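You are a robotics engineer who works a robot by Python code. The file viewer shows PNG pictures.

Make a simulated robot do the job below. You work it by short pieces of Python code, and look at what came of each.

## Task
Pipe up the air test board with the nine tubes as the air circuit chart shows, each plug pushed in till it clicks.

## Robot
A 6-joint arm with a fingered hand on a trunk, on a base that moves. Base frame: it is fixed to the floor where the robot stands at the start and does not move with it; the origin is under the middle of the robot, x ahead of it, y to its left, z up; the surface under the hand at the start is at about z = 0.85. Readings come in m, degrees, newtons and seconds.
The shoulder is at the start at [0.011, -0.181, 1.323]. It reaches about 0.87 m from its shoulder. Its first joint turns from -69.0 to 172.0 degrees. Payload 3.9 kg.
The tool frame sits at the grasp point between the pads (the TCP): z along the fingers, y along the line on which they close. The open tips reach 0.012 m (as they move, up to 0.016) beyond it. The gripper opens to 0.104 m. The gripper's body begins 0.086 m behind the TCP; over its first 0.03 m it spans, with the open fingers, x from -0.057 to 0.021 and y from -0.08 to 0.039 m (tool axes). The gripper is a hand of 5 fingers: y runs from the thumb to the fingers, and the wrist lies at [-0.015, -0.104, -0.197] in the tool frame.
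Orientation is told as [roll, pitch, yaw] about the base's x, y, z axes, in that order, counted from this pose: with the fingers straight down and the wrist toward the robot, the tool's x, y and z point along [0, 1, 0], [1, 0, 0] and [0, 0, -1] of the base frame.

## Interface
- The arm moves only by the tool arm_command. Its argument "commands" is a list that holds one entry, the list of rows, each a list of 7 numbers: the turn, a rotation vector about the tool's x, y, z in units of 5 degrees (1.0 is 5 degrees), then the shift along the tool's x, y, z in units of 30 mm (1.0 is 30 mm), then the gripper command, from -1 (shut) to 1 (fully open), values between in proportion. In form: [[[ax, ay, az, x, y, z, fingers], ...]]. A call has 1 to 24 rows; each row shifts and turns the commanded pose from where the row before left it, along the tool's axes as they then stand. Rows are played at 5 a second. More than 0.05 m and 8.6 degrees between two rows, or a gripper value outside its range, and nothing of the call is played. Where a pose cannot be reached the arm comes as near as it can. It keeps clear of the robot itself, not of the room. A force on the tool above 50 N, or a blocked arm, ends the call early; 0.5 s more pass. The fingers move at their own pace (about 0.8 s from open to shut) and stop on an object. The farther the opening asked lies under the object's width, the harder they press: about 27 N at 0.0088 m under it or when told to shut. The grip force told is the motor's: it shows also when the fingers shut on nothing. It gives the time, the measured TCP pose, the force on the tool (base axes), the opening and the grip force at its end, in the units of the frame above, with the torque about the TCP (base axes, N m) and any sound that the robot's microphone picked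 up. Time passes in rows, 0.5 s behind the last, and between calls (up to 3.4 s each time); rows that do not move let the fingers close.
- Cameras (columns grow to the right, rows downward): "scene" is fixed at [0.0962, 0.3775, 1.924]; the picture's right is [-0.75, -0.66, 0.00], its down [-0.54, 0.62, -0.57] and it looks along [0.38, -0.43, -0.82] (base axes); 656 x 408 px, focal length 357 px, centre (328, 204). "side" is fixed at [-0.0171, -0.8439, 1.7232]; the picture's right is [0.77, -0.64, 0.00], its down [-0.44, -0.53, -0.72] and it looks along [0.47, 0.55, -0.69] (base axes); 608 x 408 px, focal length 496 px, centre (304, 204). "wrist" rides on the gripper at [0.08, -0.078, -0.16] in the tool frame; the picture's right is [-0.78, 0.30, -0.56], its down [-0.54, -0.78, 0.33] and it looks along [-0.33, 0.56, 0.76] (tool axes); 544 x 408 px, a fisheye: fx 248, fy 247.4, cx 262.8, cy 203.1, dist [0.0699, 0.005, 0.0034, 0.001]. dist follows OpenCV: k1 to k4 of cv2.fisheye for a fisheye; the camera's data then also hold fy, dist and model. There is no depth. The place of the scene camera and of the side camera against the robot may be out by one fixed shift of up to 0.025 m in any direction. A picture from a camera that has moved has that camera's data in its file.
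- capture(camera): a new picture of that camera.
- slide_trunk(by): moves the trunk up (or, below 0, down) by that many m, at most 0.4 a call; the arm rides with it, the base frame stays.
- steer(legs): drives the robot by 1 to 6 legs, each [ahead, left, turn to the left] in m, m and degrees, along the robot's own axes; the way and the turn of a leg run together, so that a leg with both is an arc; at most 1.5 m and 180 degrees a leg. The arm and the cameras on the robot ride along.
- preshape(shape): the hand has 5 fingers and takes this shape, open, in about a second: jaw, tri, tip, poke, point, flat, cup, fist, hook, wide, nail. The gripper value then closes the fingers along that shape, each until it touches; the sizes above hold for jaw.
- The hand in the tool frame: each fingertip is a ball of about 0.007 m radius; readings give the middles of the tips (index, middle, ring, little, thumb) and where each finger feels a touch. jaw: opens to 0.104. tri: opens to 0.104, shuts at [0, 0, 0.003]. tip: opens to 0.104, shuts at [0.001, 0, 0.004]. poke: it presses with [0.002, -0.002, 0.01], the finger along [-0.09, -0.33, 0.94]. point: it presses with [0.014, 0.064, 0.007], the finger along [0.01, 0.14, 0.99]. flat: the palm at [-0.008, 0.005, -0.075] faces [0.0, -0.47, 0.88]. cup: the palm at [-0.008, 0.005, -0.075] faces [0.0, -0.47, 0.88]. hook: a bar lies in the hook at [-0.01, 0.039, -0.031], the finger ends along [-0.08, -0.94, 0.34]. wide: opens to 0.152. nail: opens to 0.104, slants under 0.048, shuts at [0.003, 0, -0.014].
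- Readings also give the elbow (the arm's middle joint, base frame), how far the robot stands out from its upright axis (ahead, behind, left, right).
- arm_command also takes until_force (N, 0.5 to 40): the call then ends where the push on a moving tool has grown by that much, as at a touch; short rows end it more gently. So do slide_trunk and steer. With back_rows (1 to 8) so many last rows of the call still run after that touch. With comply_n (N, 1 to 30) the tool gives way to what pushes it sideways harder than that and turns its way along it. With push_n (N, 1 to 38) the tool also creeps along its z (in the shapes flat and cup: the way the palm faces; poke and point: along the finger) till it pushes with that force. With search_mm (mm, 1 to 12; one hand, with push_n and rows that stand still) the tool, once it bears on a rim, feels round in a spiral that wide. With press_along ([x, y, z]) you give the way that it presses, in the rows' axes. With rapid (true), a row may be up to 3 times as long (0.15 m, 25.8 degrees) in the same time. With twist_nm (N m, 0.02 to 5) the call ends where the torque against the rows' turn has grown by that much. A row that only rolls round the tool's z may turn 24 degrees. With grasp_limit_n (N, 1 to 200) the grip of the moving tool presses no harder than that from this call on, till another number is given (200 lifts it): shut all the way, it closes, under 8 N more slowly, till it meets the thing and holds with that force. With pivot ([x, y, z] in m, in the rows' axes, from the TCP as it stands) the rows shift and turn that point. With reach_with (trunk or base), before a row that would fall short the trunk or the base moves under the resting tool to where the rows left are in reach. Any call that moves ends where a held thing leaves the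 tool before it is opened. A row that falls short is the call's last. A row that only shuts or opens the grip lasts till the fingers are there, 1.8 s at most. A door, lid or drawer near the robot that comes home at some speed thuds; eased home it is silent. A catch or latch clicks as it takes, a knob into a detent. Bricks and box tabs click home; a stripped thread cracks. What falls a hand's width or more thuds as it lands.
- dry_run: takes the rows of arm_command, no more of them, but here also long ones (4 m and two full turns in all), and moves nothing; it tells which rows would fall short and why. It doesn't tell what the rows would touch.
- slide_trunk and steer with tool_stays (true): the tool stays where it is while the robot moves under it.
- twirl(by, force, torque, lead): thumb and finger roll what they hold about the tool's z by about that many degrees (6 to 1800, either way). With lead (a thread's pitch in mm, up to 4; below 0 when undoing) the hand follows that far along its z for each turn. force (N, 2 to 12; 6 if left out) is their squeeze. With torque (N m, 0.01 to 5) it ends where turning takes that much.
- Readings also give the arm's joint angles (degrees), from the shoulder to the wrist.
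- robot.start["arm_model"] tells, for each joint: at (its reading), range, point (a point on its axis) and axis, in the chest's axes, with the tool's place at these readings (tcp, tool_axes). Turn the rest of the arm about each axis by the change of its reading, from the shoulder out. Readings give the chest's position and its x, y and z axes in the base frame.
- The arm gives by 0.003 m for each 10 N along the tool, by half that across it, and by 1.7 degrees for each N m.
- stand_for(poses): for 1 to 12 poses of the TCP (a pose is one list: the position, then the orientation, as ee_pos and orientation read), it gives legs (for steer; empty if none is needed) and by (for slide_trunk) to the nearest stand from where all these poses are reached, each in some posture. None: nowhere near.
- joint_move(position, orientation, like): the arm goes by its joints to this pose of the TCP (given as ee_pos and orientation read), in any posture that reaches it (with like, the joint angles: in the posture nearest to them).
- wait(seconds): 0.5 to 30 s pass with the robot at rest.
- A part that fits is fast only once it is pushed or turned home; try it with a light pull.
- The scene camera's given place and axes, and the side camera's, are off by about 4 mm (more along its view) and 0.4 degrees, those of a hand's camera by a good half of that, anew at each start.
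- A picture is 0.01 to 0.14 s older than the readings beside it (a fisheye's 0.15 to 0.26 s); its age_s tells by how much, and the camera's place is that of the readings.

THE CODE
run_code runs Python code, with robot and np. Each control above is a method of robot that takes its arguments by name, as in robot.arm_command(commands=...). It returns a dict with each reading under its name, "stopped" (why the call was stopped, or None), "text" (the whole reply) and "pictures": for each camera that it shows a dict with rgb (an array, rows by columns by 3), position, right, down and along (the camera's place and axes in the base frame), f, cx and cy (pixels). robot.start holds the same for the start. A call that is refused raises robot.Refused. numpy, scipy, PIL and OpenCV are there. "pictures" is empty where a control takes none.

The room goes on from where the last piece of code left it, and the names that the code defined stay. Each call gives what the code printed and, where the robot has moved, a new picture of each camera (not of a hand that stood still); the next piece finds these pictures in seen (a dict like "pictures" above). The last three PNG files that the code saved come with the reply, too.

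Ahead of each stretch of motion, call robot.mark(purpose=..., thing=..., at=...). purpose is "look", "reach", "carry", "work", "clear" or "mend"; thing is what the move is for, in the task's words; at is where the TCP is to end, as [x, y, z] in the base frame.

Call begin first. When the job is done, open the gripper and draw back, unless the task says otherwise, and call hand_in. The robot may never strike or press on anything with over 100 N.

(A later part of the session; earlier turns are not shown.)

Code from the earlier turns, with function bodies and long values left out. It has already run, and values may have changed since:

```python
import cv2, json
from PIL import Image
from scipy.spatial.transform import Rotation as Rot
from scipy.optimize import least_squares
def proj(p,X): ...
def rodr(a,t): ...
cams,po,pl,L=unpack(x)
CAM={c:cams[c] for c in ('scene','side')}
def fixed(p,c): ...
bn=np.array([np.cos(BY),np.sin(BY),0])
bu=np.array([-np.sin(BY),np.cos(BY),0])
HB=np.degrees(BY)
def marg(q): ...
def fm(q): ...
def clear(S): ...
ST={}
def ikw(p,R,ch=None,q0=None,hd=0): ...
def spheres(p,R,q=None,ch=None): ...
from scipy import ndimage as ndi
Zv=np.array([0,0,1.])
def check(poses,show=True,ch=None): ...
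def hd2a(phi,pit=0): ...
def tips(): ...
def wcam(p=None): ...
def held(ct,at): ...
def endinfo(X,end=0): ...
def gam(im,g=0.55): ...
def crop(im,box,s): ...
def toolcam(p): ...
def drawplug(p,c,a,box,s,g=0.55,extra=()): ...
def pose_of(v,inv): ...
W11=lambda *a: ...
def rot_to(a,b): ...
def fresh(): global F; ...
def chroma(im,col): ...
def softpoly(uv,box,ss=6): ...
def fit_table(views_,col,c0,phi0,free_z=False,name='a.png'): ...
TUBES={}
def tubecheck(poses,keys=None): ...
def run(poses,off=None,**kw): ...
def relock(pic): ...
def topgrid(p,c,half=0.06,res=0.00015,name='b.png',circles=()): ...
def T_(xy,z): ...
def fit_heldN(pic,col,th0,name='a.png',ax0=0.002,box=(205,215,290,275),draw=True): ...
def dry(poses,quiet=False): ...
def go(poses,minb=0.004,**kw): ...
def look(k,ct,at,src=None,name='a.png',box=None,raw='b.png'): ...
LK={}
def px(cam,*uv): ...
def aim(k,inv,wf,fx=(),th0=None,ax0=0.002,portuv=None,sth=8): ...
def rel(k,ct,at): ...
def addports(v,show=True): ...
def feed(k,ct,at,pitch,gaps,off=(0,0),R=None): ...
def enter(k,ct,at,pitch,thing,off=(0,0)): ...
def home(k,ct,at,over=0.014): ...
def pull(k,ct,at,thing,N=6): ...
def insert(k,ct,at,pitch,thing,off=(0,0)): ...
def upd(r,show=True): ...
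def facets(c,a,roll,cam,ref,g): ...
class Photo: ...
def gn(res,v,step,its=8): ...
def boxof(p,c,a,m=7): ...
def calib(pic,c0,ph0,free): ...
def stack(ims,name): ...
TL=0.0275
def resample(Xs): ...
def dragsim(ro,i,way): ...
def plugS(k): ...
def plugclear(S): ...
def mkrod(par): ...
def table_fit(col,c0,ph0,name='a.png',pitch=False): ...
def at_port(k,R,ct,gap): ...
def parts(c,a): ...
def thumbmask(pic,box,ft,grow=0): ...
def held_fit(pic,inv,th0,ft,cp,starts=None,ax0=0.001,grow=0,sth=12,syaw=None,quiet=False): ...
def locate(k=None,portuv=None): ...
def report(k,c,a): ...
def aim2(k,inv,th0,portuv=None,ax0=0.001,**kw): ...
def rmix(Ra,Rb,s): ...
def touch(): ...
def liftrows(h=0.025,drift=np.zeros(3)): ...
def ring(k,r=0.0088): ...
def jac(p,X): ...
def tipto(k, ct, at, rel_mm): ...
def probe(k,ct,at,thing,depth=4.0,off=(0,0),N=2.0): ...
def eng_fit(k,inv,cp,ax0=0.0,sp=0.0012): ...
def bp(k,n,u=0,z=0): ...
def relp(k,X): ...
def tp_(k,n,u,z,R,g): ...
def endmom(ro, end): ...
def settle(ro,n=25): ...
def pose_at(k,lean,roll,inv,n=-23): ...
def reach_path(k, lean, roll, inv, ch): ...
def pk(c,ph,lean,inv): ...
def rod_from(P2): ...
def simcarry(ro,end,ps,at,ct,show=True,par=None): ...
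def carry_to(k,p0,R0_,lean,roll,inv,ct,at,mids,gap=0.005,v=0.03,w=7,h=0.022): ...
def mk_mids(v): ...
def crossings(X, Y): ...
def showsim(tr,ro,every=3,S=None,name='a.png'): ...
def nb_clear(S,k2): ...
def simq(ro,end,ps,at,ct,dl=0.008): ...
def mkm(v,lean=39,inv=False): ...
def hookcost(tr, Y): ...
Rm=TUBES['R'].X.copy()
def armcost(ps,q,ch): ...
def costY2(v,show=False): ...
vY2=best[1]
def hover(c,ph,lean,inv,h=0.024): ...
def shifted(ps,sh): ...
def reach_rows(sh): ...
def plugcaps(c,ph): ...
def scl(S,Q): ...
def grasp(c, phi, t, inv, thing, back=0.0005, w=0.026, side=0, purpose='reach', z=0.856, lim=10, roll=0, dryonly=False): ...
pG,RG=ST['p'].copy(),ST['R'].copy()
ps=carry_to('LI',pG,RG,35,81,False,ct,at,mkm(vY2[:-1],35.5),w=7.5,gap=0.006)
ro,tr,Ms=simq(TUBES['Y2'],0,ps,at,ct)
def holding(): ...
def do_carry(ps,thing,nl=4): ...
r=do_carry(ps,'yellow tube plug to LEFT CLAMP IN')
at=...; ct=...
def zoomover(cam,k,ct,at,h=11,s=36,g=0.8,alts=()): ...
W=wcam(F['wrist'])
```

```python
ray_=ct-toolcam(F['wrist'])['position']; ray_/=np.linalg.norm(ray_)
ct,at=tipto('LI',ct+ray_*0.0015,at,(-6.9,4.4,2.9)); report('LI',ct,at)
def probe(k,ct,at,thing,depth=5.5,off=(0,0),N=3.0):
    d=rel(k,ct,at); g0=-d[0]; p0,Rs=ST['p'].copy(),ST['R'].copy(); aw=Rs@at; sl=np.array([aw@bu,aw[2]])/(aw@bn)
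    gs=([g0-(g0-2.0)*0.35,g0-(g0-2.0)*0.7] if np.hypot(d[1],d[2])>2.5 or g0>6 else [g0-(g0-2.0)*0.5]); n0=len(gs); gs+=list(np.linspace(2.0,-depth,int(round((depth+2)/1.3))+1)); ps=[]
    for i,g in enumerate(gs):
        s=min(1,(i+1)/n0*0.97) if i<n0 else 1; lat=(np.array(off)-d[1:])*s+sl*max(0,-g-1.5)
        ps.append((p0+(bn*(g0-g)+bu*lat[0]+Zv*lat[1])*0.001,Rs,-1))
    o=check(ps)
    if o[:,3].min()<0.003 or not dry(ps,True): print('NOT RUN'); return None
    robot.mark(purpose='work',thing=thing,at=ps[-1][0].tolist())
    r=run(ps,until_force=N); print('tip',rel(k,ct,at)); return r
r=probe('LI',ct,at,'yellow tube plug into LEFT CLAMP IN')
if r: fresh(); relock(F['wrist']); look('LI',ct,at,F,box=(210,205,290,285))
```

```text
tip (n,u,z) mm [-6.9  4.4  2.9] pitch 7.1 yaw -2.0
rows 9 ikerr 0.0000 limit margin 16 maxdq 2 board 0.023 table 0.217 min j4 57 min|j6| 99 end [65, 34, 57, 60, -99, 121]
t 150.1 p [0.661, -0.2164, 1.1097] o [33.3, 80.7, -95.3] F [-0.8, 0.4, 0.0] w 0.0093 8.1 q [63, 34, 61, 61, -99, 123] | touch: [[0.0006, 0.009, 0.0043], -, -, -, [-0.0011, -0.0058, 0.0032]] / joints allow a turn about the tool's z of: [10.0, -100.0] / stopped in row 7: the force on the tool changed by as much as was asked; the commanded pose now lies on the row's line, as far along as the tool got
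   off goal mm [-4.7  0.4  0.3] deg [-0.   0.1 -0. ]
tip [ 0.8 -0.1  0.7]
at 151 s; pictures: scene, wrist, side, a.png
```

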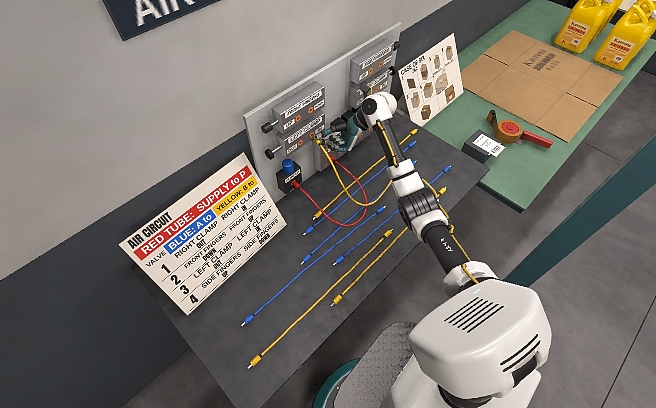

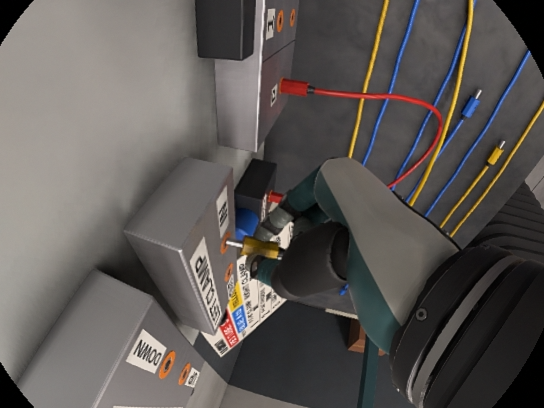

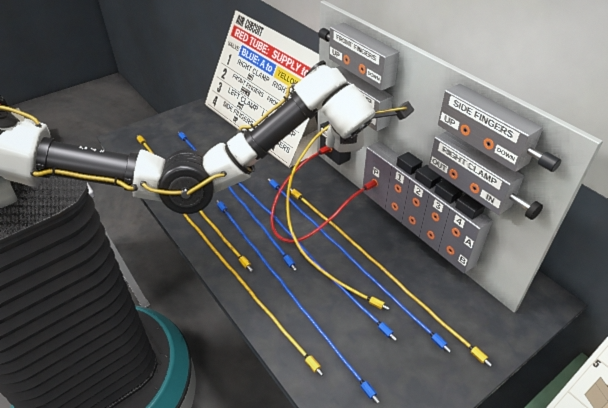

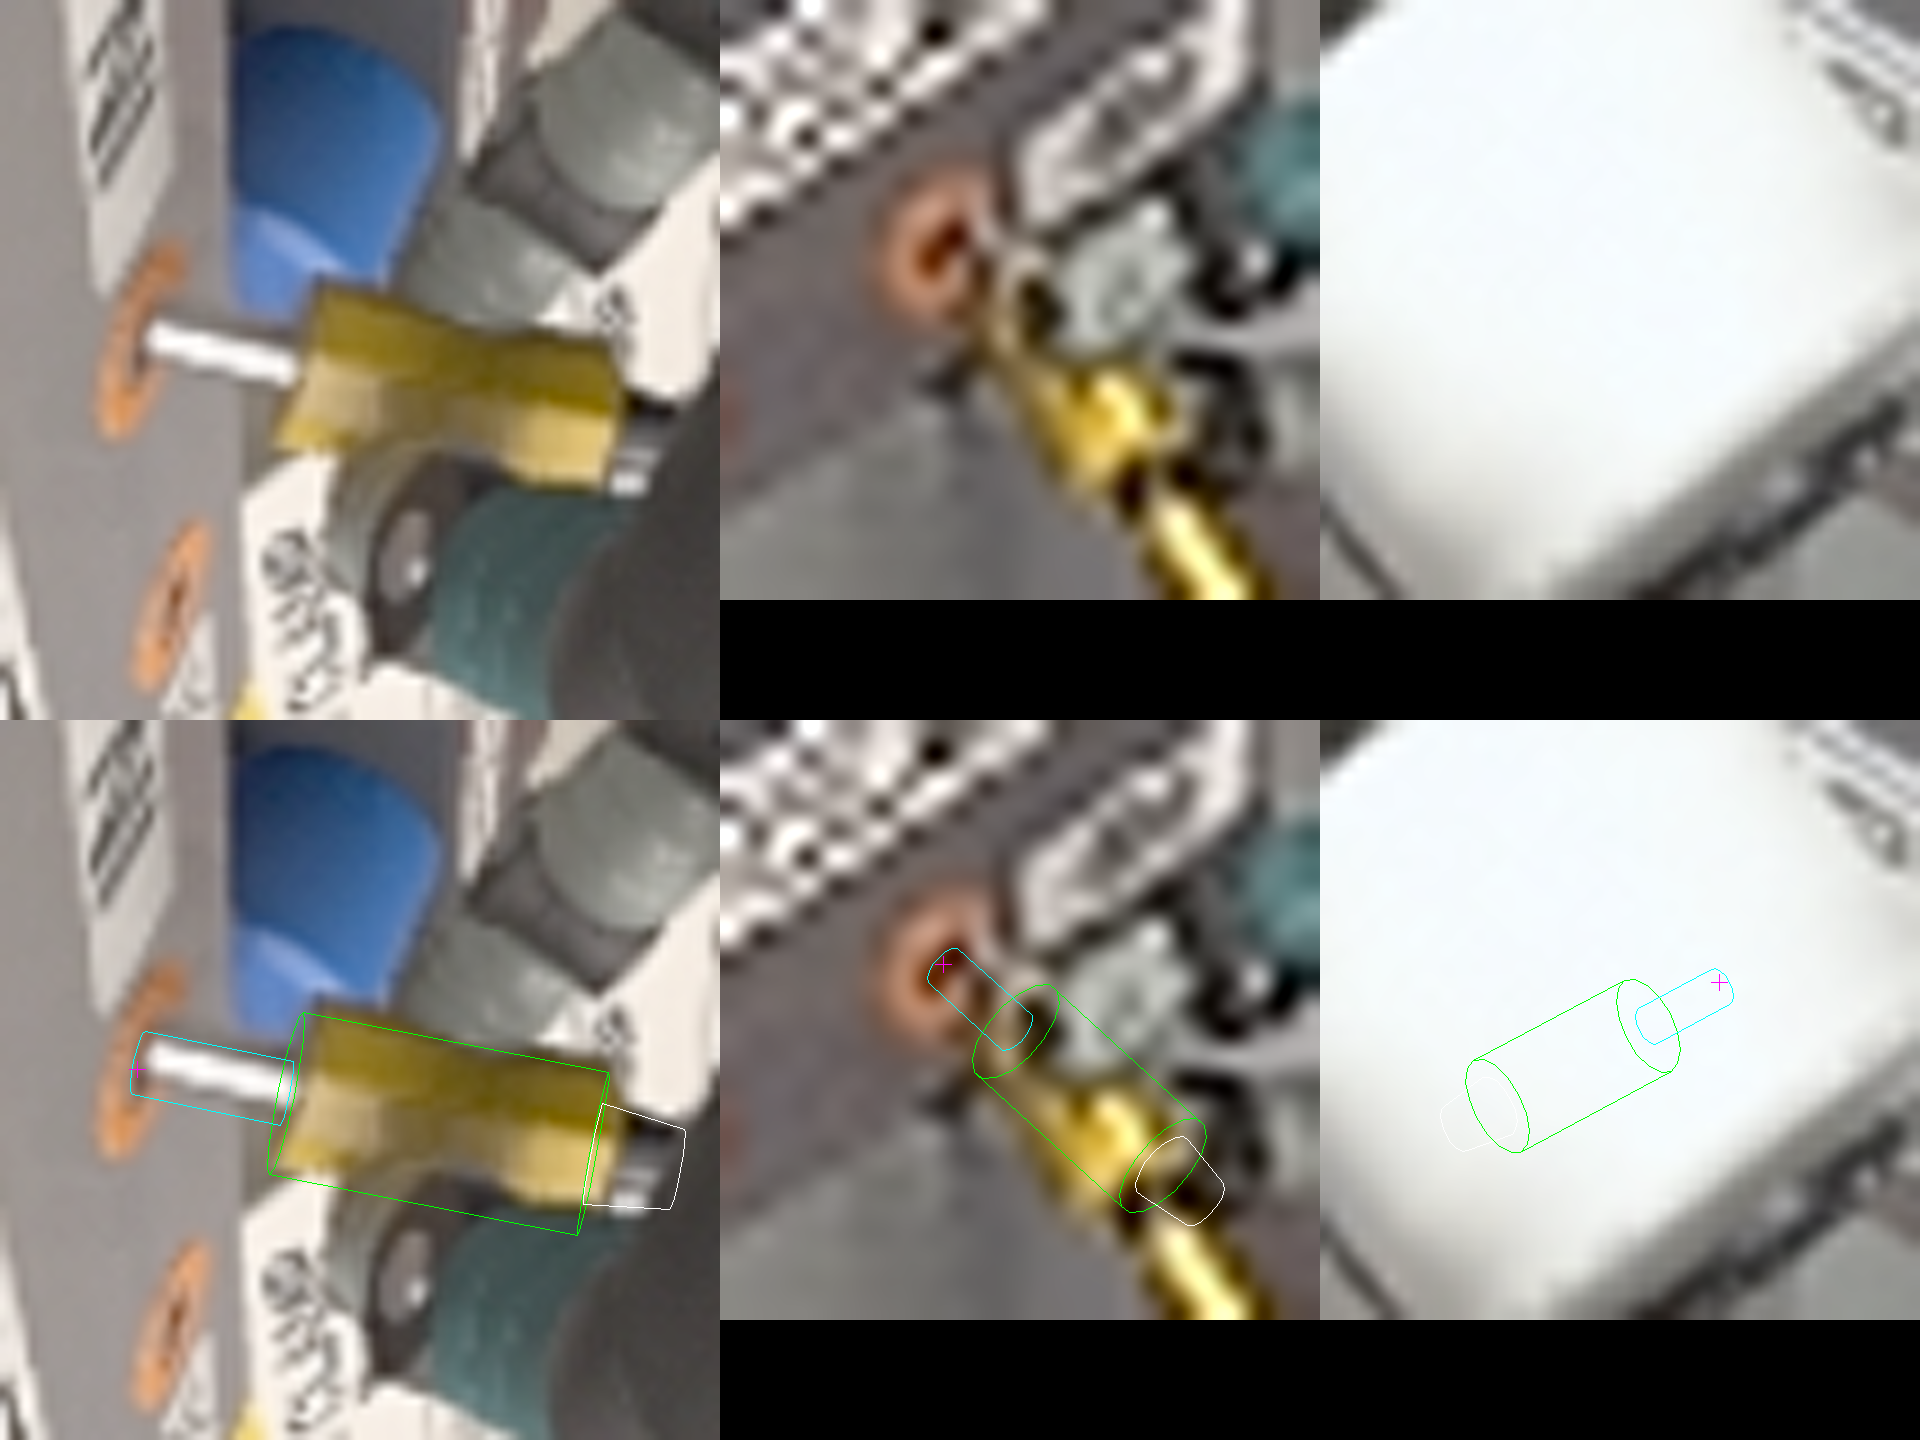

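```python
F1=F; fresh()
print('change',np.abs(F['wrist']['rgb'][225:270,215:290].astype(int)-F1['wrist']['rgb'][225:270,215:290]).mean(), F['wrist']['position'],F1['wrist']['position'])
locate('LI',px('wrist',(141,341)))
(c2,a2),im=held_fit(F['wrist'],False,22,np.array(ST['r']['fingertips'])[4],np.array([0.0002,0.0005,0.004]),ax0=-0.001,syaw=10); stack([im],'b.png'); report('LI',c2,a2)
print('centre',relp('LI',ST['p']+ST['R']@c2))
Image.fromarray(zoomover('scene','LI',c2,a2)).save('a.png')
Image.fromarray(np.hstack([crop(X['wrist']['rgb'],(210,220,290,275),11) for X in (F1,F)])).save('c.png')
```

```text
change 17.534814814814816 [ 0.6247 -0.3772  1.2149] [ 0.6246 -0.3774  1.214 ]
hand [ 0.6603 -0.2164  1.1093] shift [-0.  -0.  -0.1] ['LI']
held [ 1.1  1.2  4.8 10.1 -8.4  4.9] cost 0.513 [(np.float64(1.0), np.float64(10.0), np.float64(-8.7)), (np.float64(1.02), np.float64(10.2), np.float64(-8.2)), (np.float64(1.22), np.float64(28.2), np.float64(0.4)), (np.float64(1.23), np.float64(8.8), np.float64(-7.7)), (np.float64(1.23), np.float64(8.5), np.float64(-7.3))]
tip (n,u,z) mm [ -1.6 -10.6   3. ] pitch 11.9 yaw -23.1
centre [-26.4  -0.1  -2.7]
at 155 s; pictures: b.png, a.png, c.png
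```

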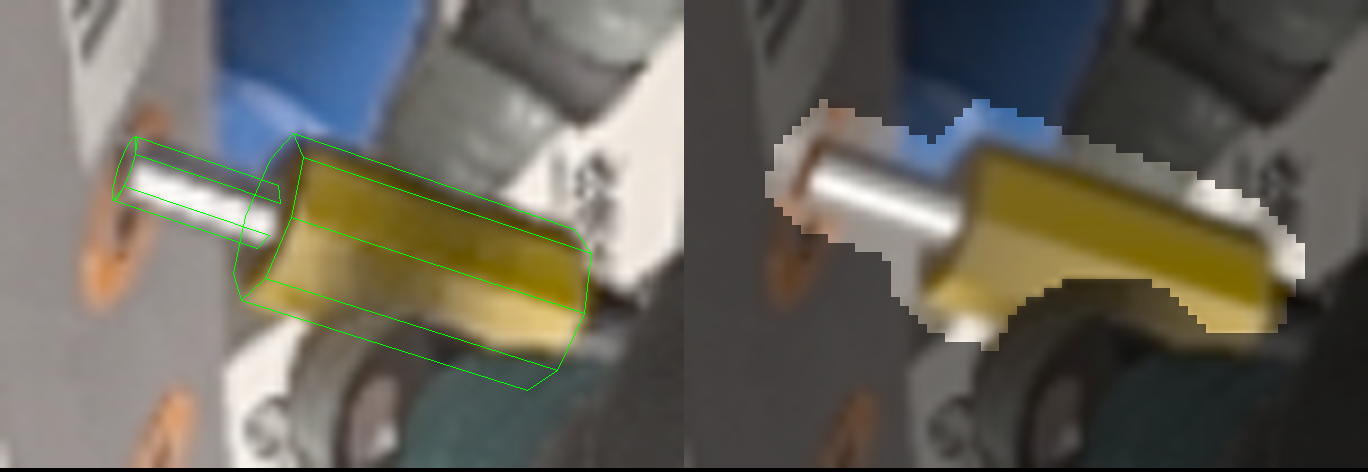

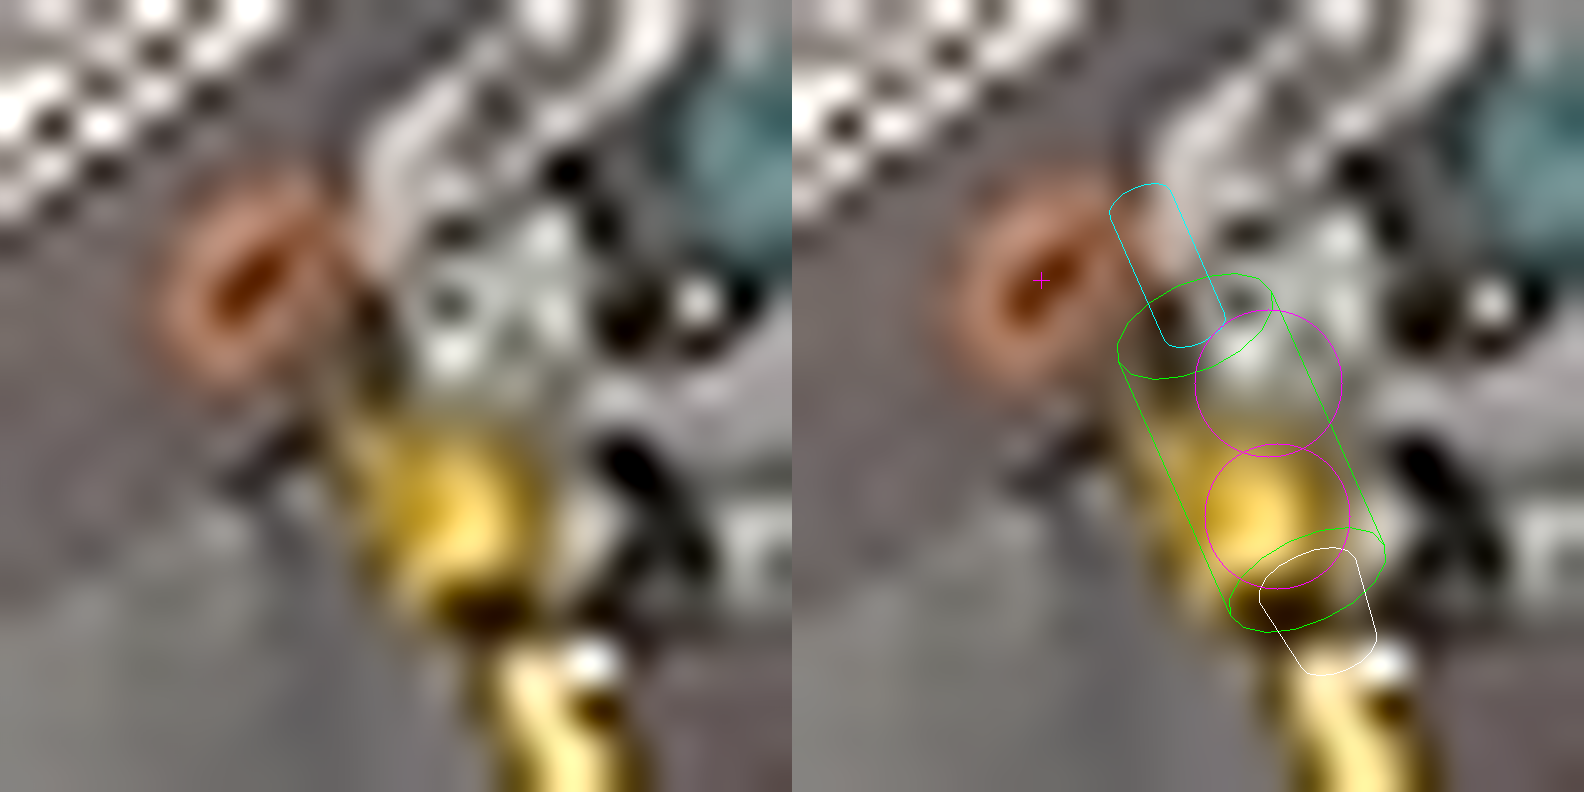

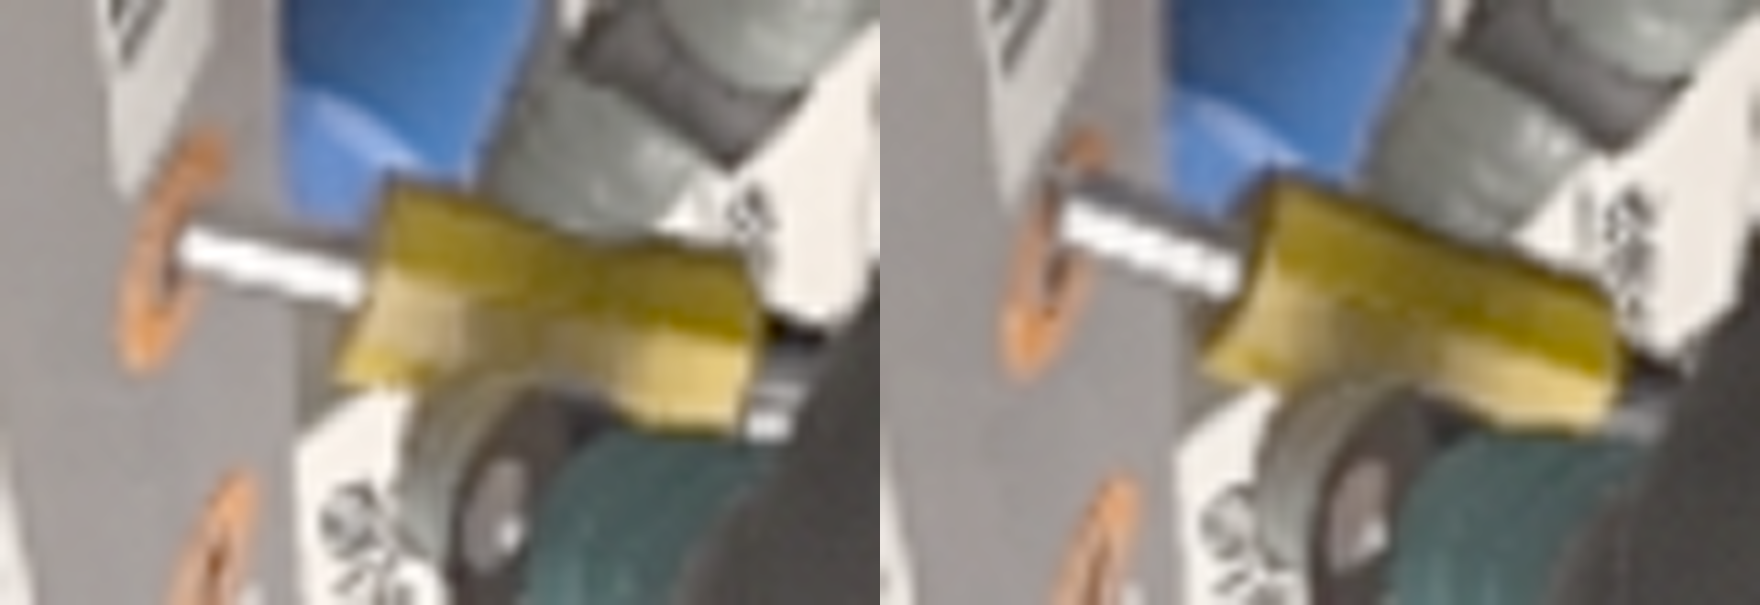

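```python
def ring_uv(k,pic=None):
    pic=F['wrist'] if pic is None else pic; W_=wcam(pic); uv=proj(W_,po[k])[0]
    if not(14<uv[0]<530 and 14<uv[1]<394) or (po[k]-W_['position'])@W_['along']<0.02: return None
    poly=proj(W_,ring(k,0.009)); x0,y0=np.floor(poly.min(0)-7).astype(int); x1,y1=np.ceil(poly.max(0)+7).astype(int)
    if x0<0 or y0<0 or x1>544 or y1>408: return None
    im=pic['rgb'][y0:y1,x0:x1].astype(float); o=np.clip(((im[...,0]-im[...,1])/(im[...,0]+30)-0.08)/0.17,0,1)*(im[...,1]>im[...,2])
    T=softpoly(poly,(x0,y0,x1,y1)); A=ndi.gaussian_filter(T-0.7*softpoly(proj(W_,ring(k,0.004)),(x0,y0,x1,y1)),0.9); best=None
    for dx in np.arange(-4,4.1,0.25):
        for dy in np.arange(-4,4.1,0.25):
            B=ndi.shift(A,(dy,dx),order=1); s=(B*o).sum()/np.sqrt((B*B).sum()*(o*o).sum()+1e-9)
            if best is None or s>best[0]: best=(s,dx,dy)
    return (uv+best[1:]) if best[0]>0.8 else None
def locate2(keys,extra=None):
    pic=F['wrist']; rp=np.array(ST['r']['ee_pos']); relock(pic); tc=toolcam(pic); pp,R_=(ST['p']+rp)/2,ST['R'].copy()
    ob={k:u for k in keys for u in [ring_uv(k)] if u is not None}; ob.update(extra or {})
    def res(v):
        p=pp+v[:3]*0.001; R=Rot.from_rotvec(v[3:]*0.001).as_matrix()@R_
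        return np.r_[v[:3]/0.9,v[3:]/2.5,np.ravel([(proj(tc,R.T@(po[kk]-p))[0]-uv)/(0.3 if extra and kk in extra else 0.5) for kk,uv in ob.items()])]
    v=least_squares(res,np.zeros(6),loss='soft_l1').x; ST['p']=pp+v[:3]*0.001; ST['R']=Rot.from_rotvec(v[3:]*0.001).as_matrix()@R_
    print('hand',ST['p'],'shift',v[:3].round(1),list(ob))
SHOTS=[]
def quick(k,keys,th,ya):
    F['wrist']=robot.capture(camera='wrist')['pictures']['wrist']; locate2(keys)
    (c_,a_),im=held_fit(F['wrist'],False,th,np.array(ST['r']['fingertips'])[4],np.array([0.0002,0.0005,0.004]),ax0=0.0005,syaw=10,sth=8,starts=[(th,3),(th-7,3),(th+6,3)])
    SHOTS.append(im); report(k,c_,a_); rv=c_-toolcam(F['wrist'])['position']
    return c_+rv/np.linalg.norm(rv)*0.0012,a_,np.degrees(np.arctan2(a_[2],a_[0]))
def ahead(a_,dth): return rodr(np.array([0,1.,0]),np.radians(dth))@a_     # lowers theta by dth
F=dict(F); k='LI'; keys=['LO','FD','FU']
c_,a_,th=quick(k,keys,3,-9); a1=ahead(a_,4); assert np.degrees(np.arctan2(a1[2],a1[0]))<th
for f_ in (1,0.8,0.6,0.4,0.2,0):
    Rn=rodr(Zv,np.radians(10*f_))@rodr(bu,np.radians(7*f_))@ST['R']; pn_=bp(k,-4.5)-Rn@(c_+a1*TL)
    q,e=ikw(pn_+bn*0.007,Rn)
    if e<1e-3 and q[3]>24 and marg(q)>2 and clear(spheres(pn_+bn*0.007,Rn,q))[0]>0.004: break
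print('turn share',f_,fm(q))
pS=ST['p'].copy(); RS=ST['R'].copy(); tS=pS+RS@(c_+a_*TL); ps=[]
for s_,back in ((0.25,0.002),(0.65,0.002),(1,0)):
    R_=rmix(RS,Rn,s_); ps.append((tS+(bp(k,-4.5)-tS)*s_-bn*back-R_@(c_+a1*TL),R_,-1))
robot.mark(purpose='mend',thing='yellow tube plug into LEFT CLAMP IN',at=ps[-1][0].tolist())
r=run(ps)
c_,a_,th=quick(k,keys,th-4,-9); a1=ahead(a_,3); RS=ST['R'].copy()
ps=[(bp(k,n)-RS@(c_+a1*TL),RS,-1) for n in (-2.8,-1.0,0.4,1.7,3.0)]
r=run(ps,until_force=2); print(rel(k,c_,a1),'axis',RS@a1)
# straighten about the tip
cW=ST['p']+RS@c_; aw=RS@a1; d0=float(np.clip(rel(k,c_,a1)[0],0,3)); tip0=cW+aw*TL; ps=[]; af=hd2a(HB-1,4); pS=ST['p'].copy()
for s_,dd in ((0.12,0.6),(0.35,0.8),(0.6,1.0),(0.82,1.3),(0.95,1.9),(1,2.8),(1,3.8),(1,4.8)):
    a=aw+(af-aw)*s_; a/=np.linalg.norm(a); dd=min(dd,6.5-d0); ps.append((pS+(tip0+bn*dd*0.001-a*TL-cW),RS,-1))
if holding(): r=run(ps,until_force=3.5)
ct,at=c_,RS.T@af; print(rel(k,ct,at),r['fingertips'][0],r['fingertips'][4])
stack(SHOTS,'b.png'); fresh(); relock(F['wrist']); look(k,ct,at,F,box=(210,205,290,285))
```

```text
hand [ 0.6608 -0.2164  1.1092] shift [ 0.5  0.  -0.2] ['LO', 'FD']
held [ 1.   0.6  5.   9.3 -9.2  4.2] cost 0.490 [(np.float64(1.0), np.float64(9.0), np.float64(-9.3)), (np.float64(1.0), np.float64(9.6), np.float64(-9.1)), (np.float64(1.25), np.float64(0.2), np.float64(-12.3))]
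tip (n,u,z) mm [ -1.3 -10.6   3.9] pitch 12.8 yaw -23.8
turn share 0.6 [76, 31, 40, 53, -103, 111]
t 159.2 p [0.66, -0.2077, 1.1074] o [10.1, 79.9, -112.0] F [0.0, 0.4, -0.6] w 0.01 4.7 q [72, 32, 47, 56, -105, 114] | touch: [[0.0002, 0.0072, 0.0043], -, -, -, [0.0016, -0.0077, 0.0032]] / joints allow a turn about the tool's z of: [0.0, -150.0]
   off goal mm [ 2.   0.2 -0.3] deg [ 0.2 -0.3  0.1]
hand [ 0.6592 -0.2076  1.1077] shift [-0.1  0.1  0.2] ['LO']
held [ 1.3  0.5  4.9  8.2 -9.   4.8] cost 0.636 [(np.float64(1.0), np.float64(8.2), np.float64(-9.0)), (np.float64(1.15), np.float64(-1.3), np.float64(-11.0)), (np.float64(1.24), np.float64(-4.5), np.float64(-11.1))]
tip (n,u,z) mm [-2.6  0.5  0.6] pitch 9.2 yaw -18.5
t 164.9 p [0.6641, -0.2096, 1.1055] o [10.3, 79.7, -111.9] F [-1.5, 0.3, -0.5] w 0.0088 4.3 q [74, 31, 43, 54, -104, 112] | touch: [[-0.0005, 0.0079, 0.0037], -, -, -, [-0.0001, -0.0076, 0.0027]] / joints allow a turn about the tool's z of: [0.0, -140.0] / stopped in row 5: the force on the tool changed by as much as was asked; the commanded pose now lies on the row's line, as far along as the tool got
   off goal mm [-1.2 -1.4 -2. ] deg [-0.  -0.1 -0.2]
[ 1.9 -1.6 -2. ] axis [ 0.8927 -0.4178  0.1687]
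t 167.3 p [0.6636, -0.218, 1.1088] o [9.6, 79.7, -112.4] F [-0.2, 1.1, -1.1] w 0.0086 9.7 q [78, 31, 37, 52, -103, 109] | touch: [[-0.0002, 0.0076, 0.0042], -, -, -, [0.0004, -0.0069, 0.0033]] / joints allow a turn about the tool's z of: [0.0, -140.0] / stopped in row 8: the force on the tool changed by as much as was asked; the commanded pose now lies on the row's line, as far along as the tool got
   off goal mm [-2.3  1.2  0.6] deg [ 0.  0. -0.]
[ 4.1 -0.5 -1.5] [0.0015, 0.0119, 0.004] [-0.0003, -0.0113, 0.0019]
at 167 s; pictures: scene, wrist, side, b.png, a.png
```

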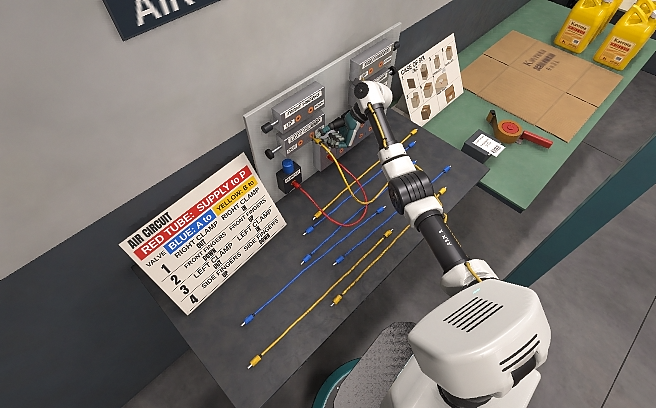

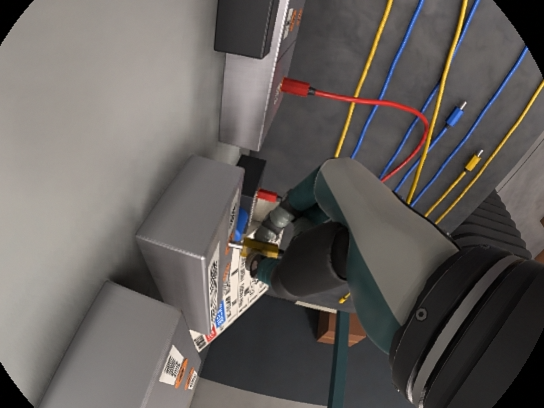

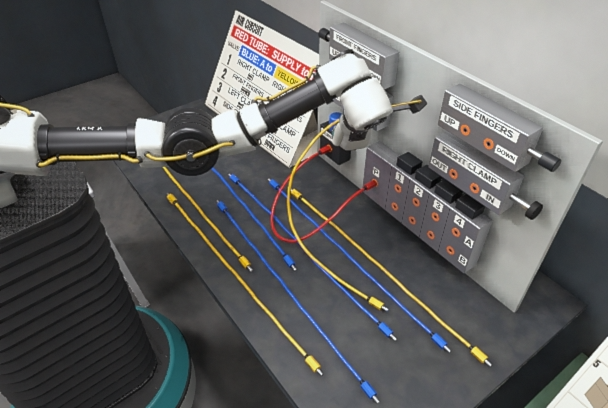

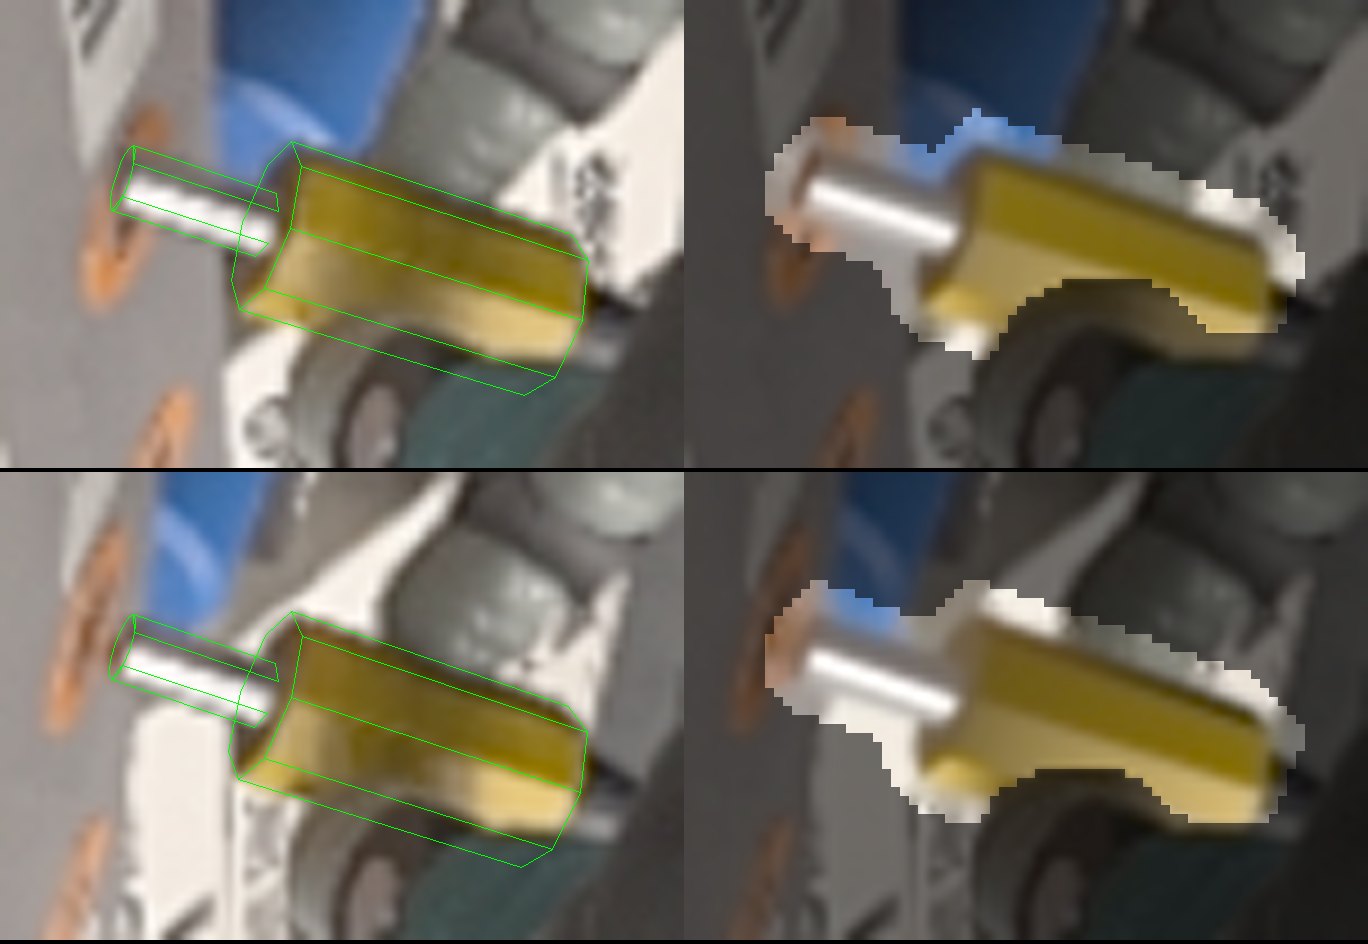

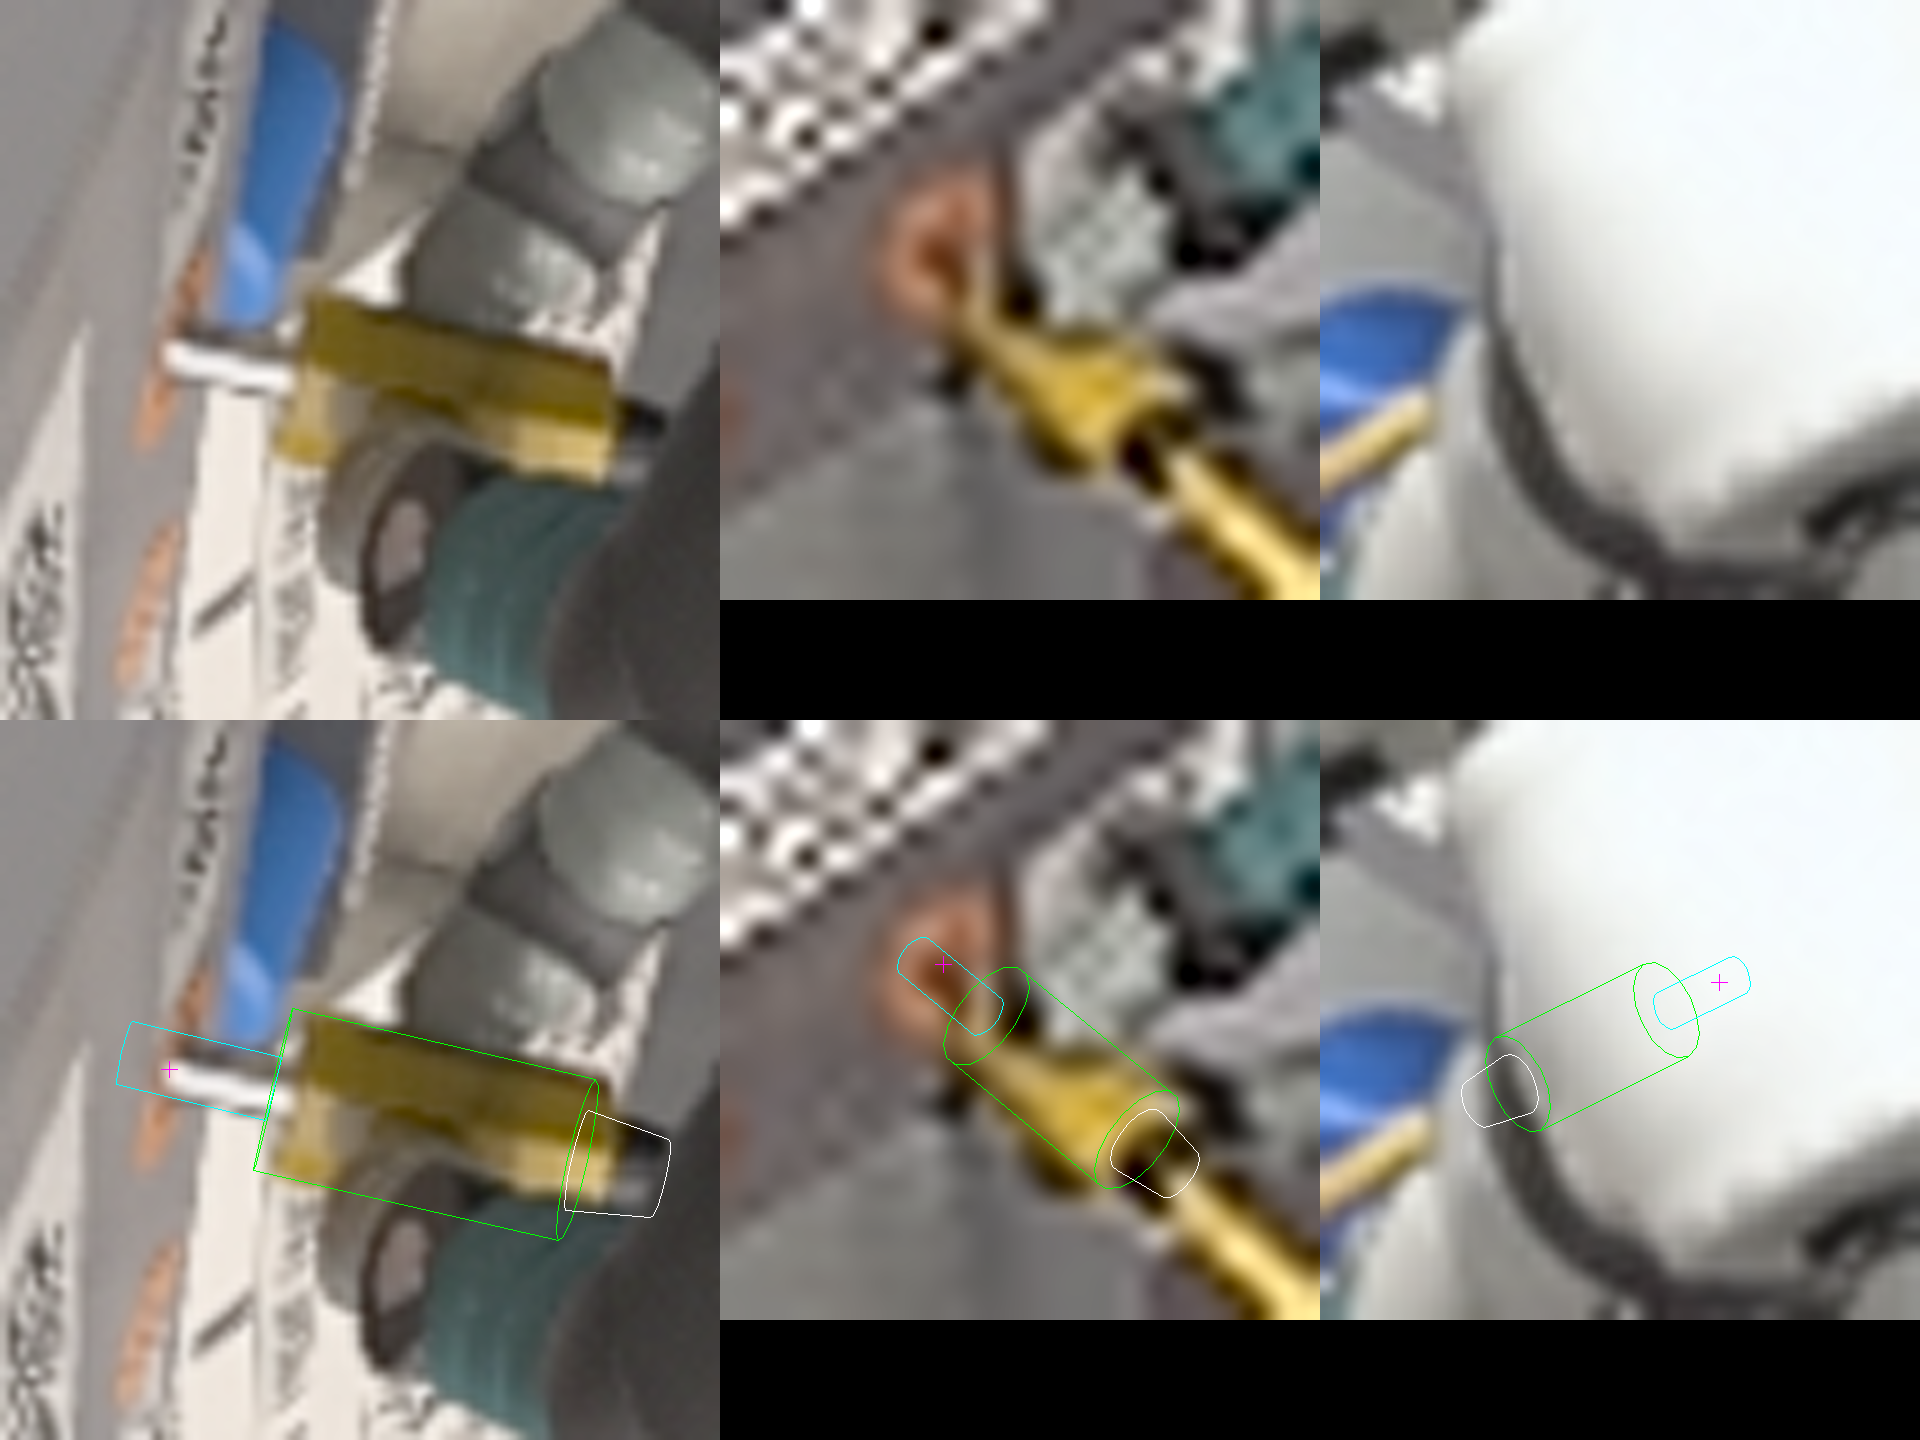

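```python
pA,RA=ST['p'].copy(),ST['R'].copy()
ps=[(pA+(bn*n+bu*0.6-Zv*0.2)*0.001,RA,-1) for n in (1.3,2.6,3.9,5.2,6.3)]
robot.mark(purpose='work',thing='yellow tube plug into LEFT CLAMP IN',at=ps[-1][0].tolist())
r=go(ps,minb=0.003,until_force=6); print(r['fingertips'][0],r['fingertips'][4],rel(k,ct,at))
fresh(); relock(F['wrist']); look(k,ct,at,F,box=(210,205,290,285))
```

```text
rows 5 ikerr 0.0006 limit margin 13 maxdq 4 board 0.018 table 0.224 min j4 20 min|j6| 98 end [87, 30, 20, 46, -98, 101]
t 168.9 p [0.666, -0.2194, 1.1079] o [7.0, 79.7, -114.7] F [-4.9, 0.3, -0.1] w 0.0078 10.0 q [83, 30, 27, 48, -101, 105] | touch: [[0.0004, 0.0078, 0.0037], -, -, -, [-0.0007, -0.007, 0.0028]] / joints allow a turn about the tool's z of: [0.0, -140.0] / stopped in row 5: the force on the tool changed by as much as was asked; the commanded pose now lies on the row's line, as far along as the tool got
   off goal mm [-4.3 -3.  -1.3] deg [0.3 0.4 0.1]
[0.0023, 0.0125, 0.0042] [-0.0004, -0.0108, 0.0015] [ 6.6 -1.6 -2.6]
at 169 s; pictures: scene, wrist, side, a.png
```

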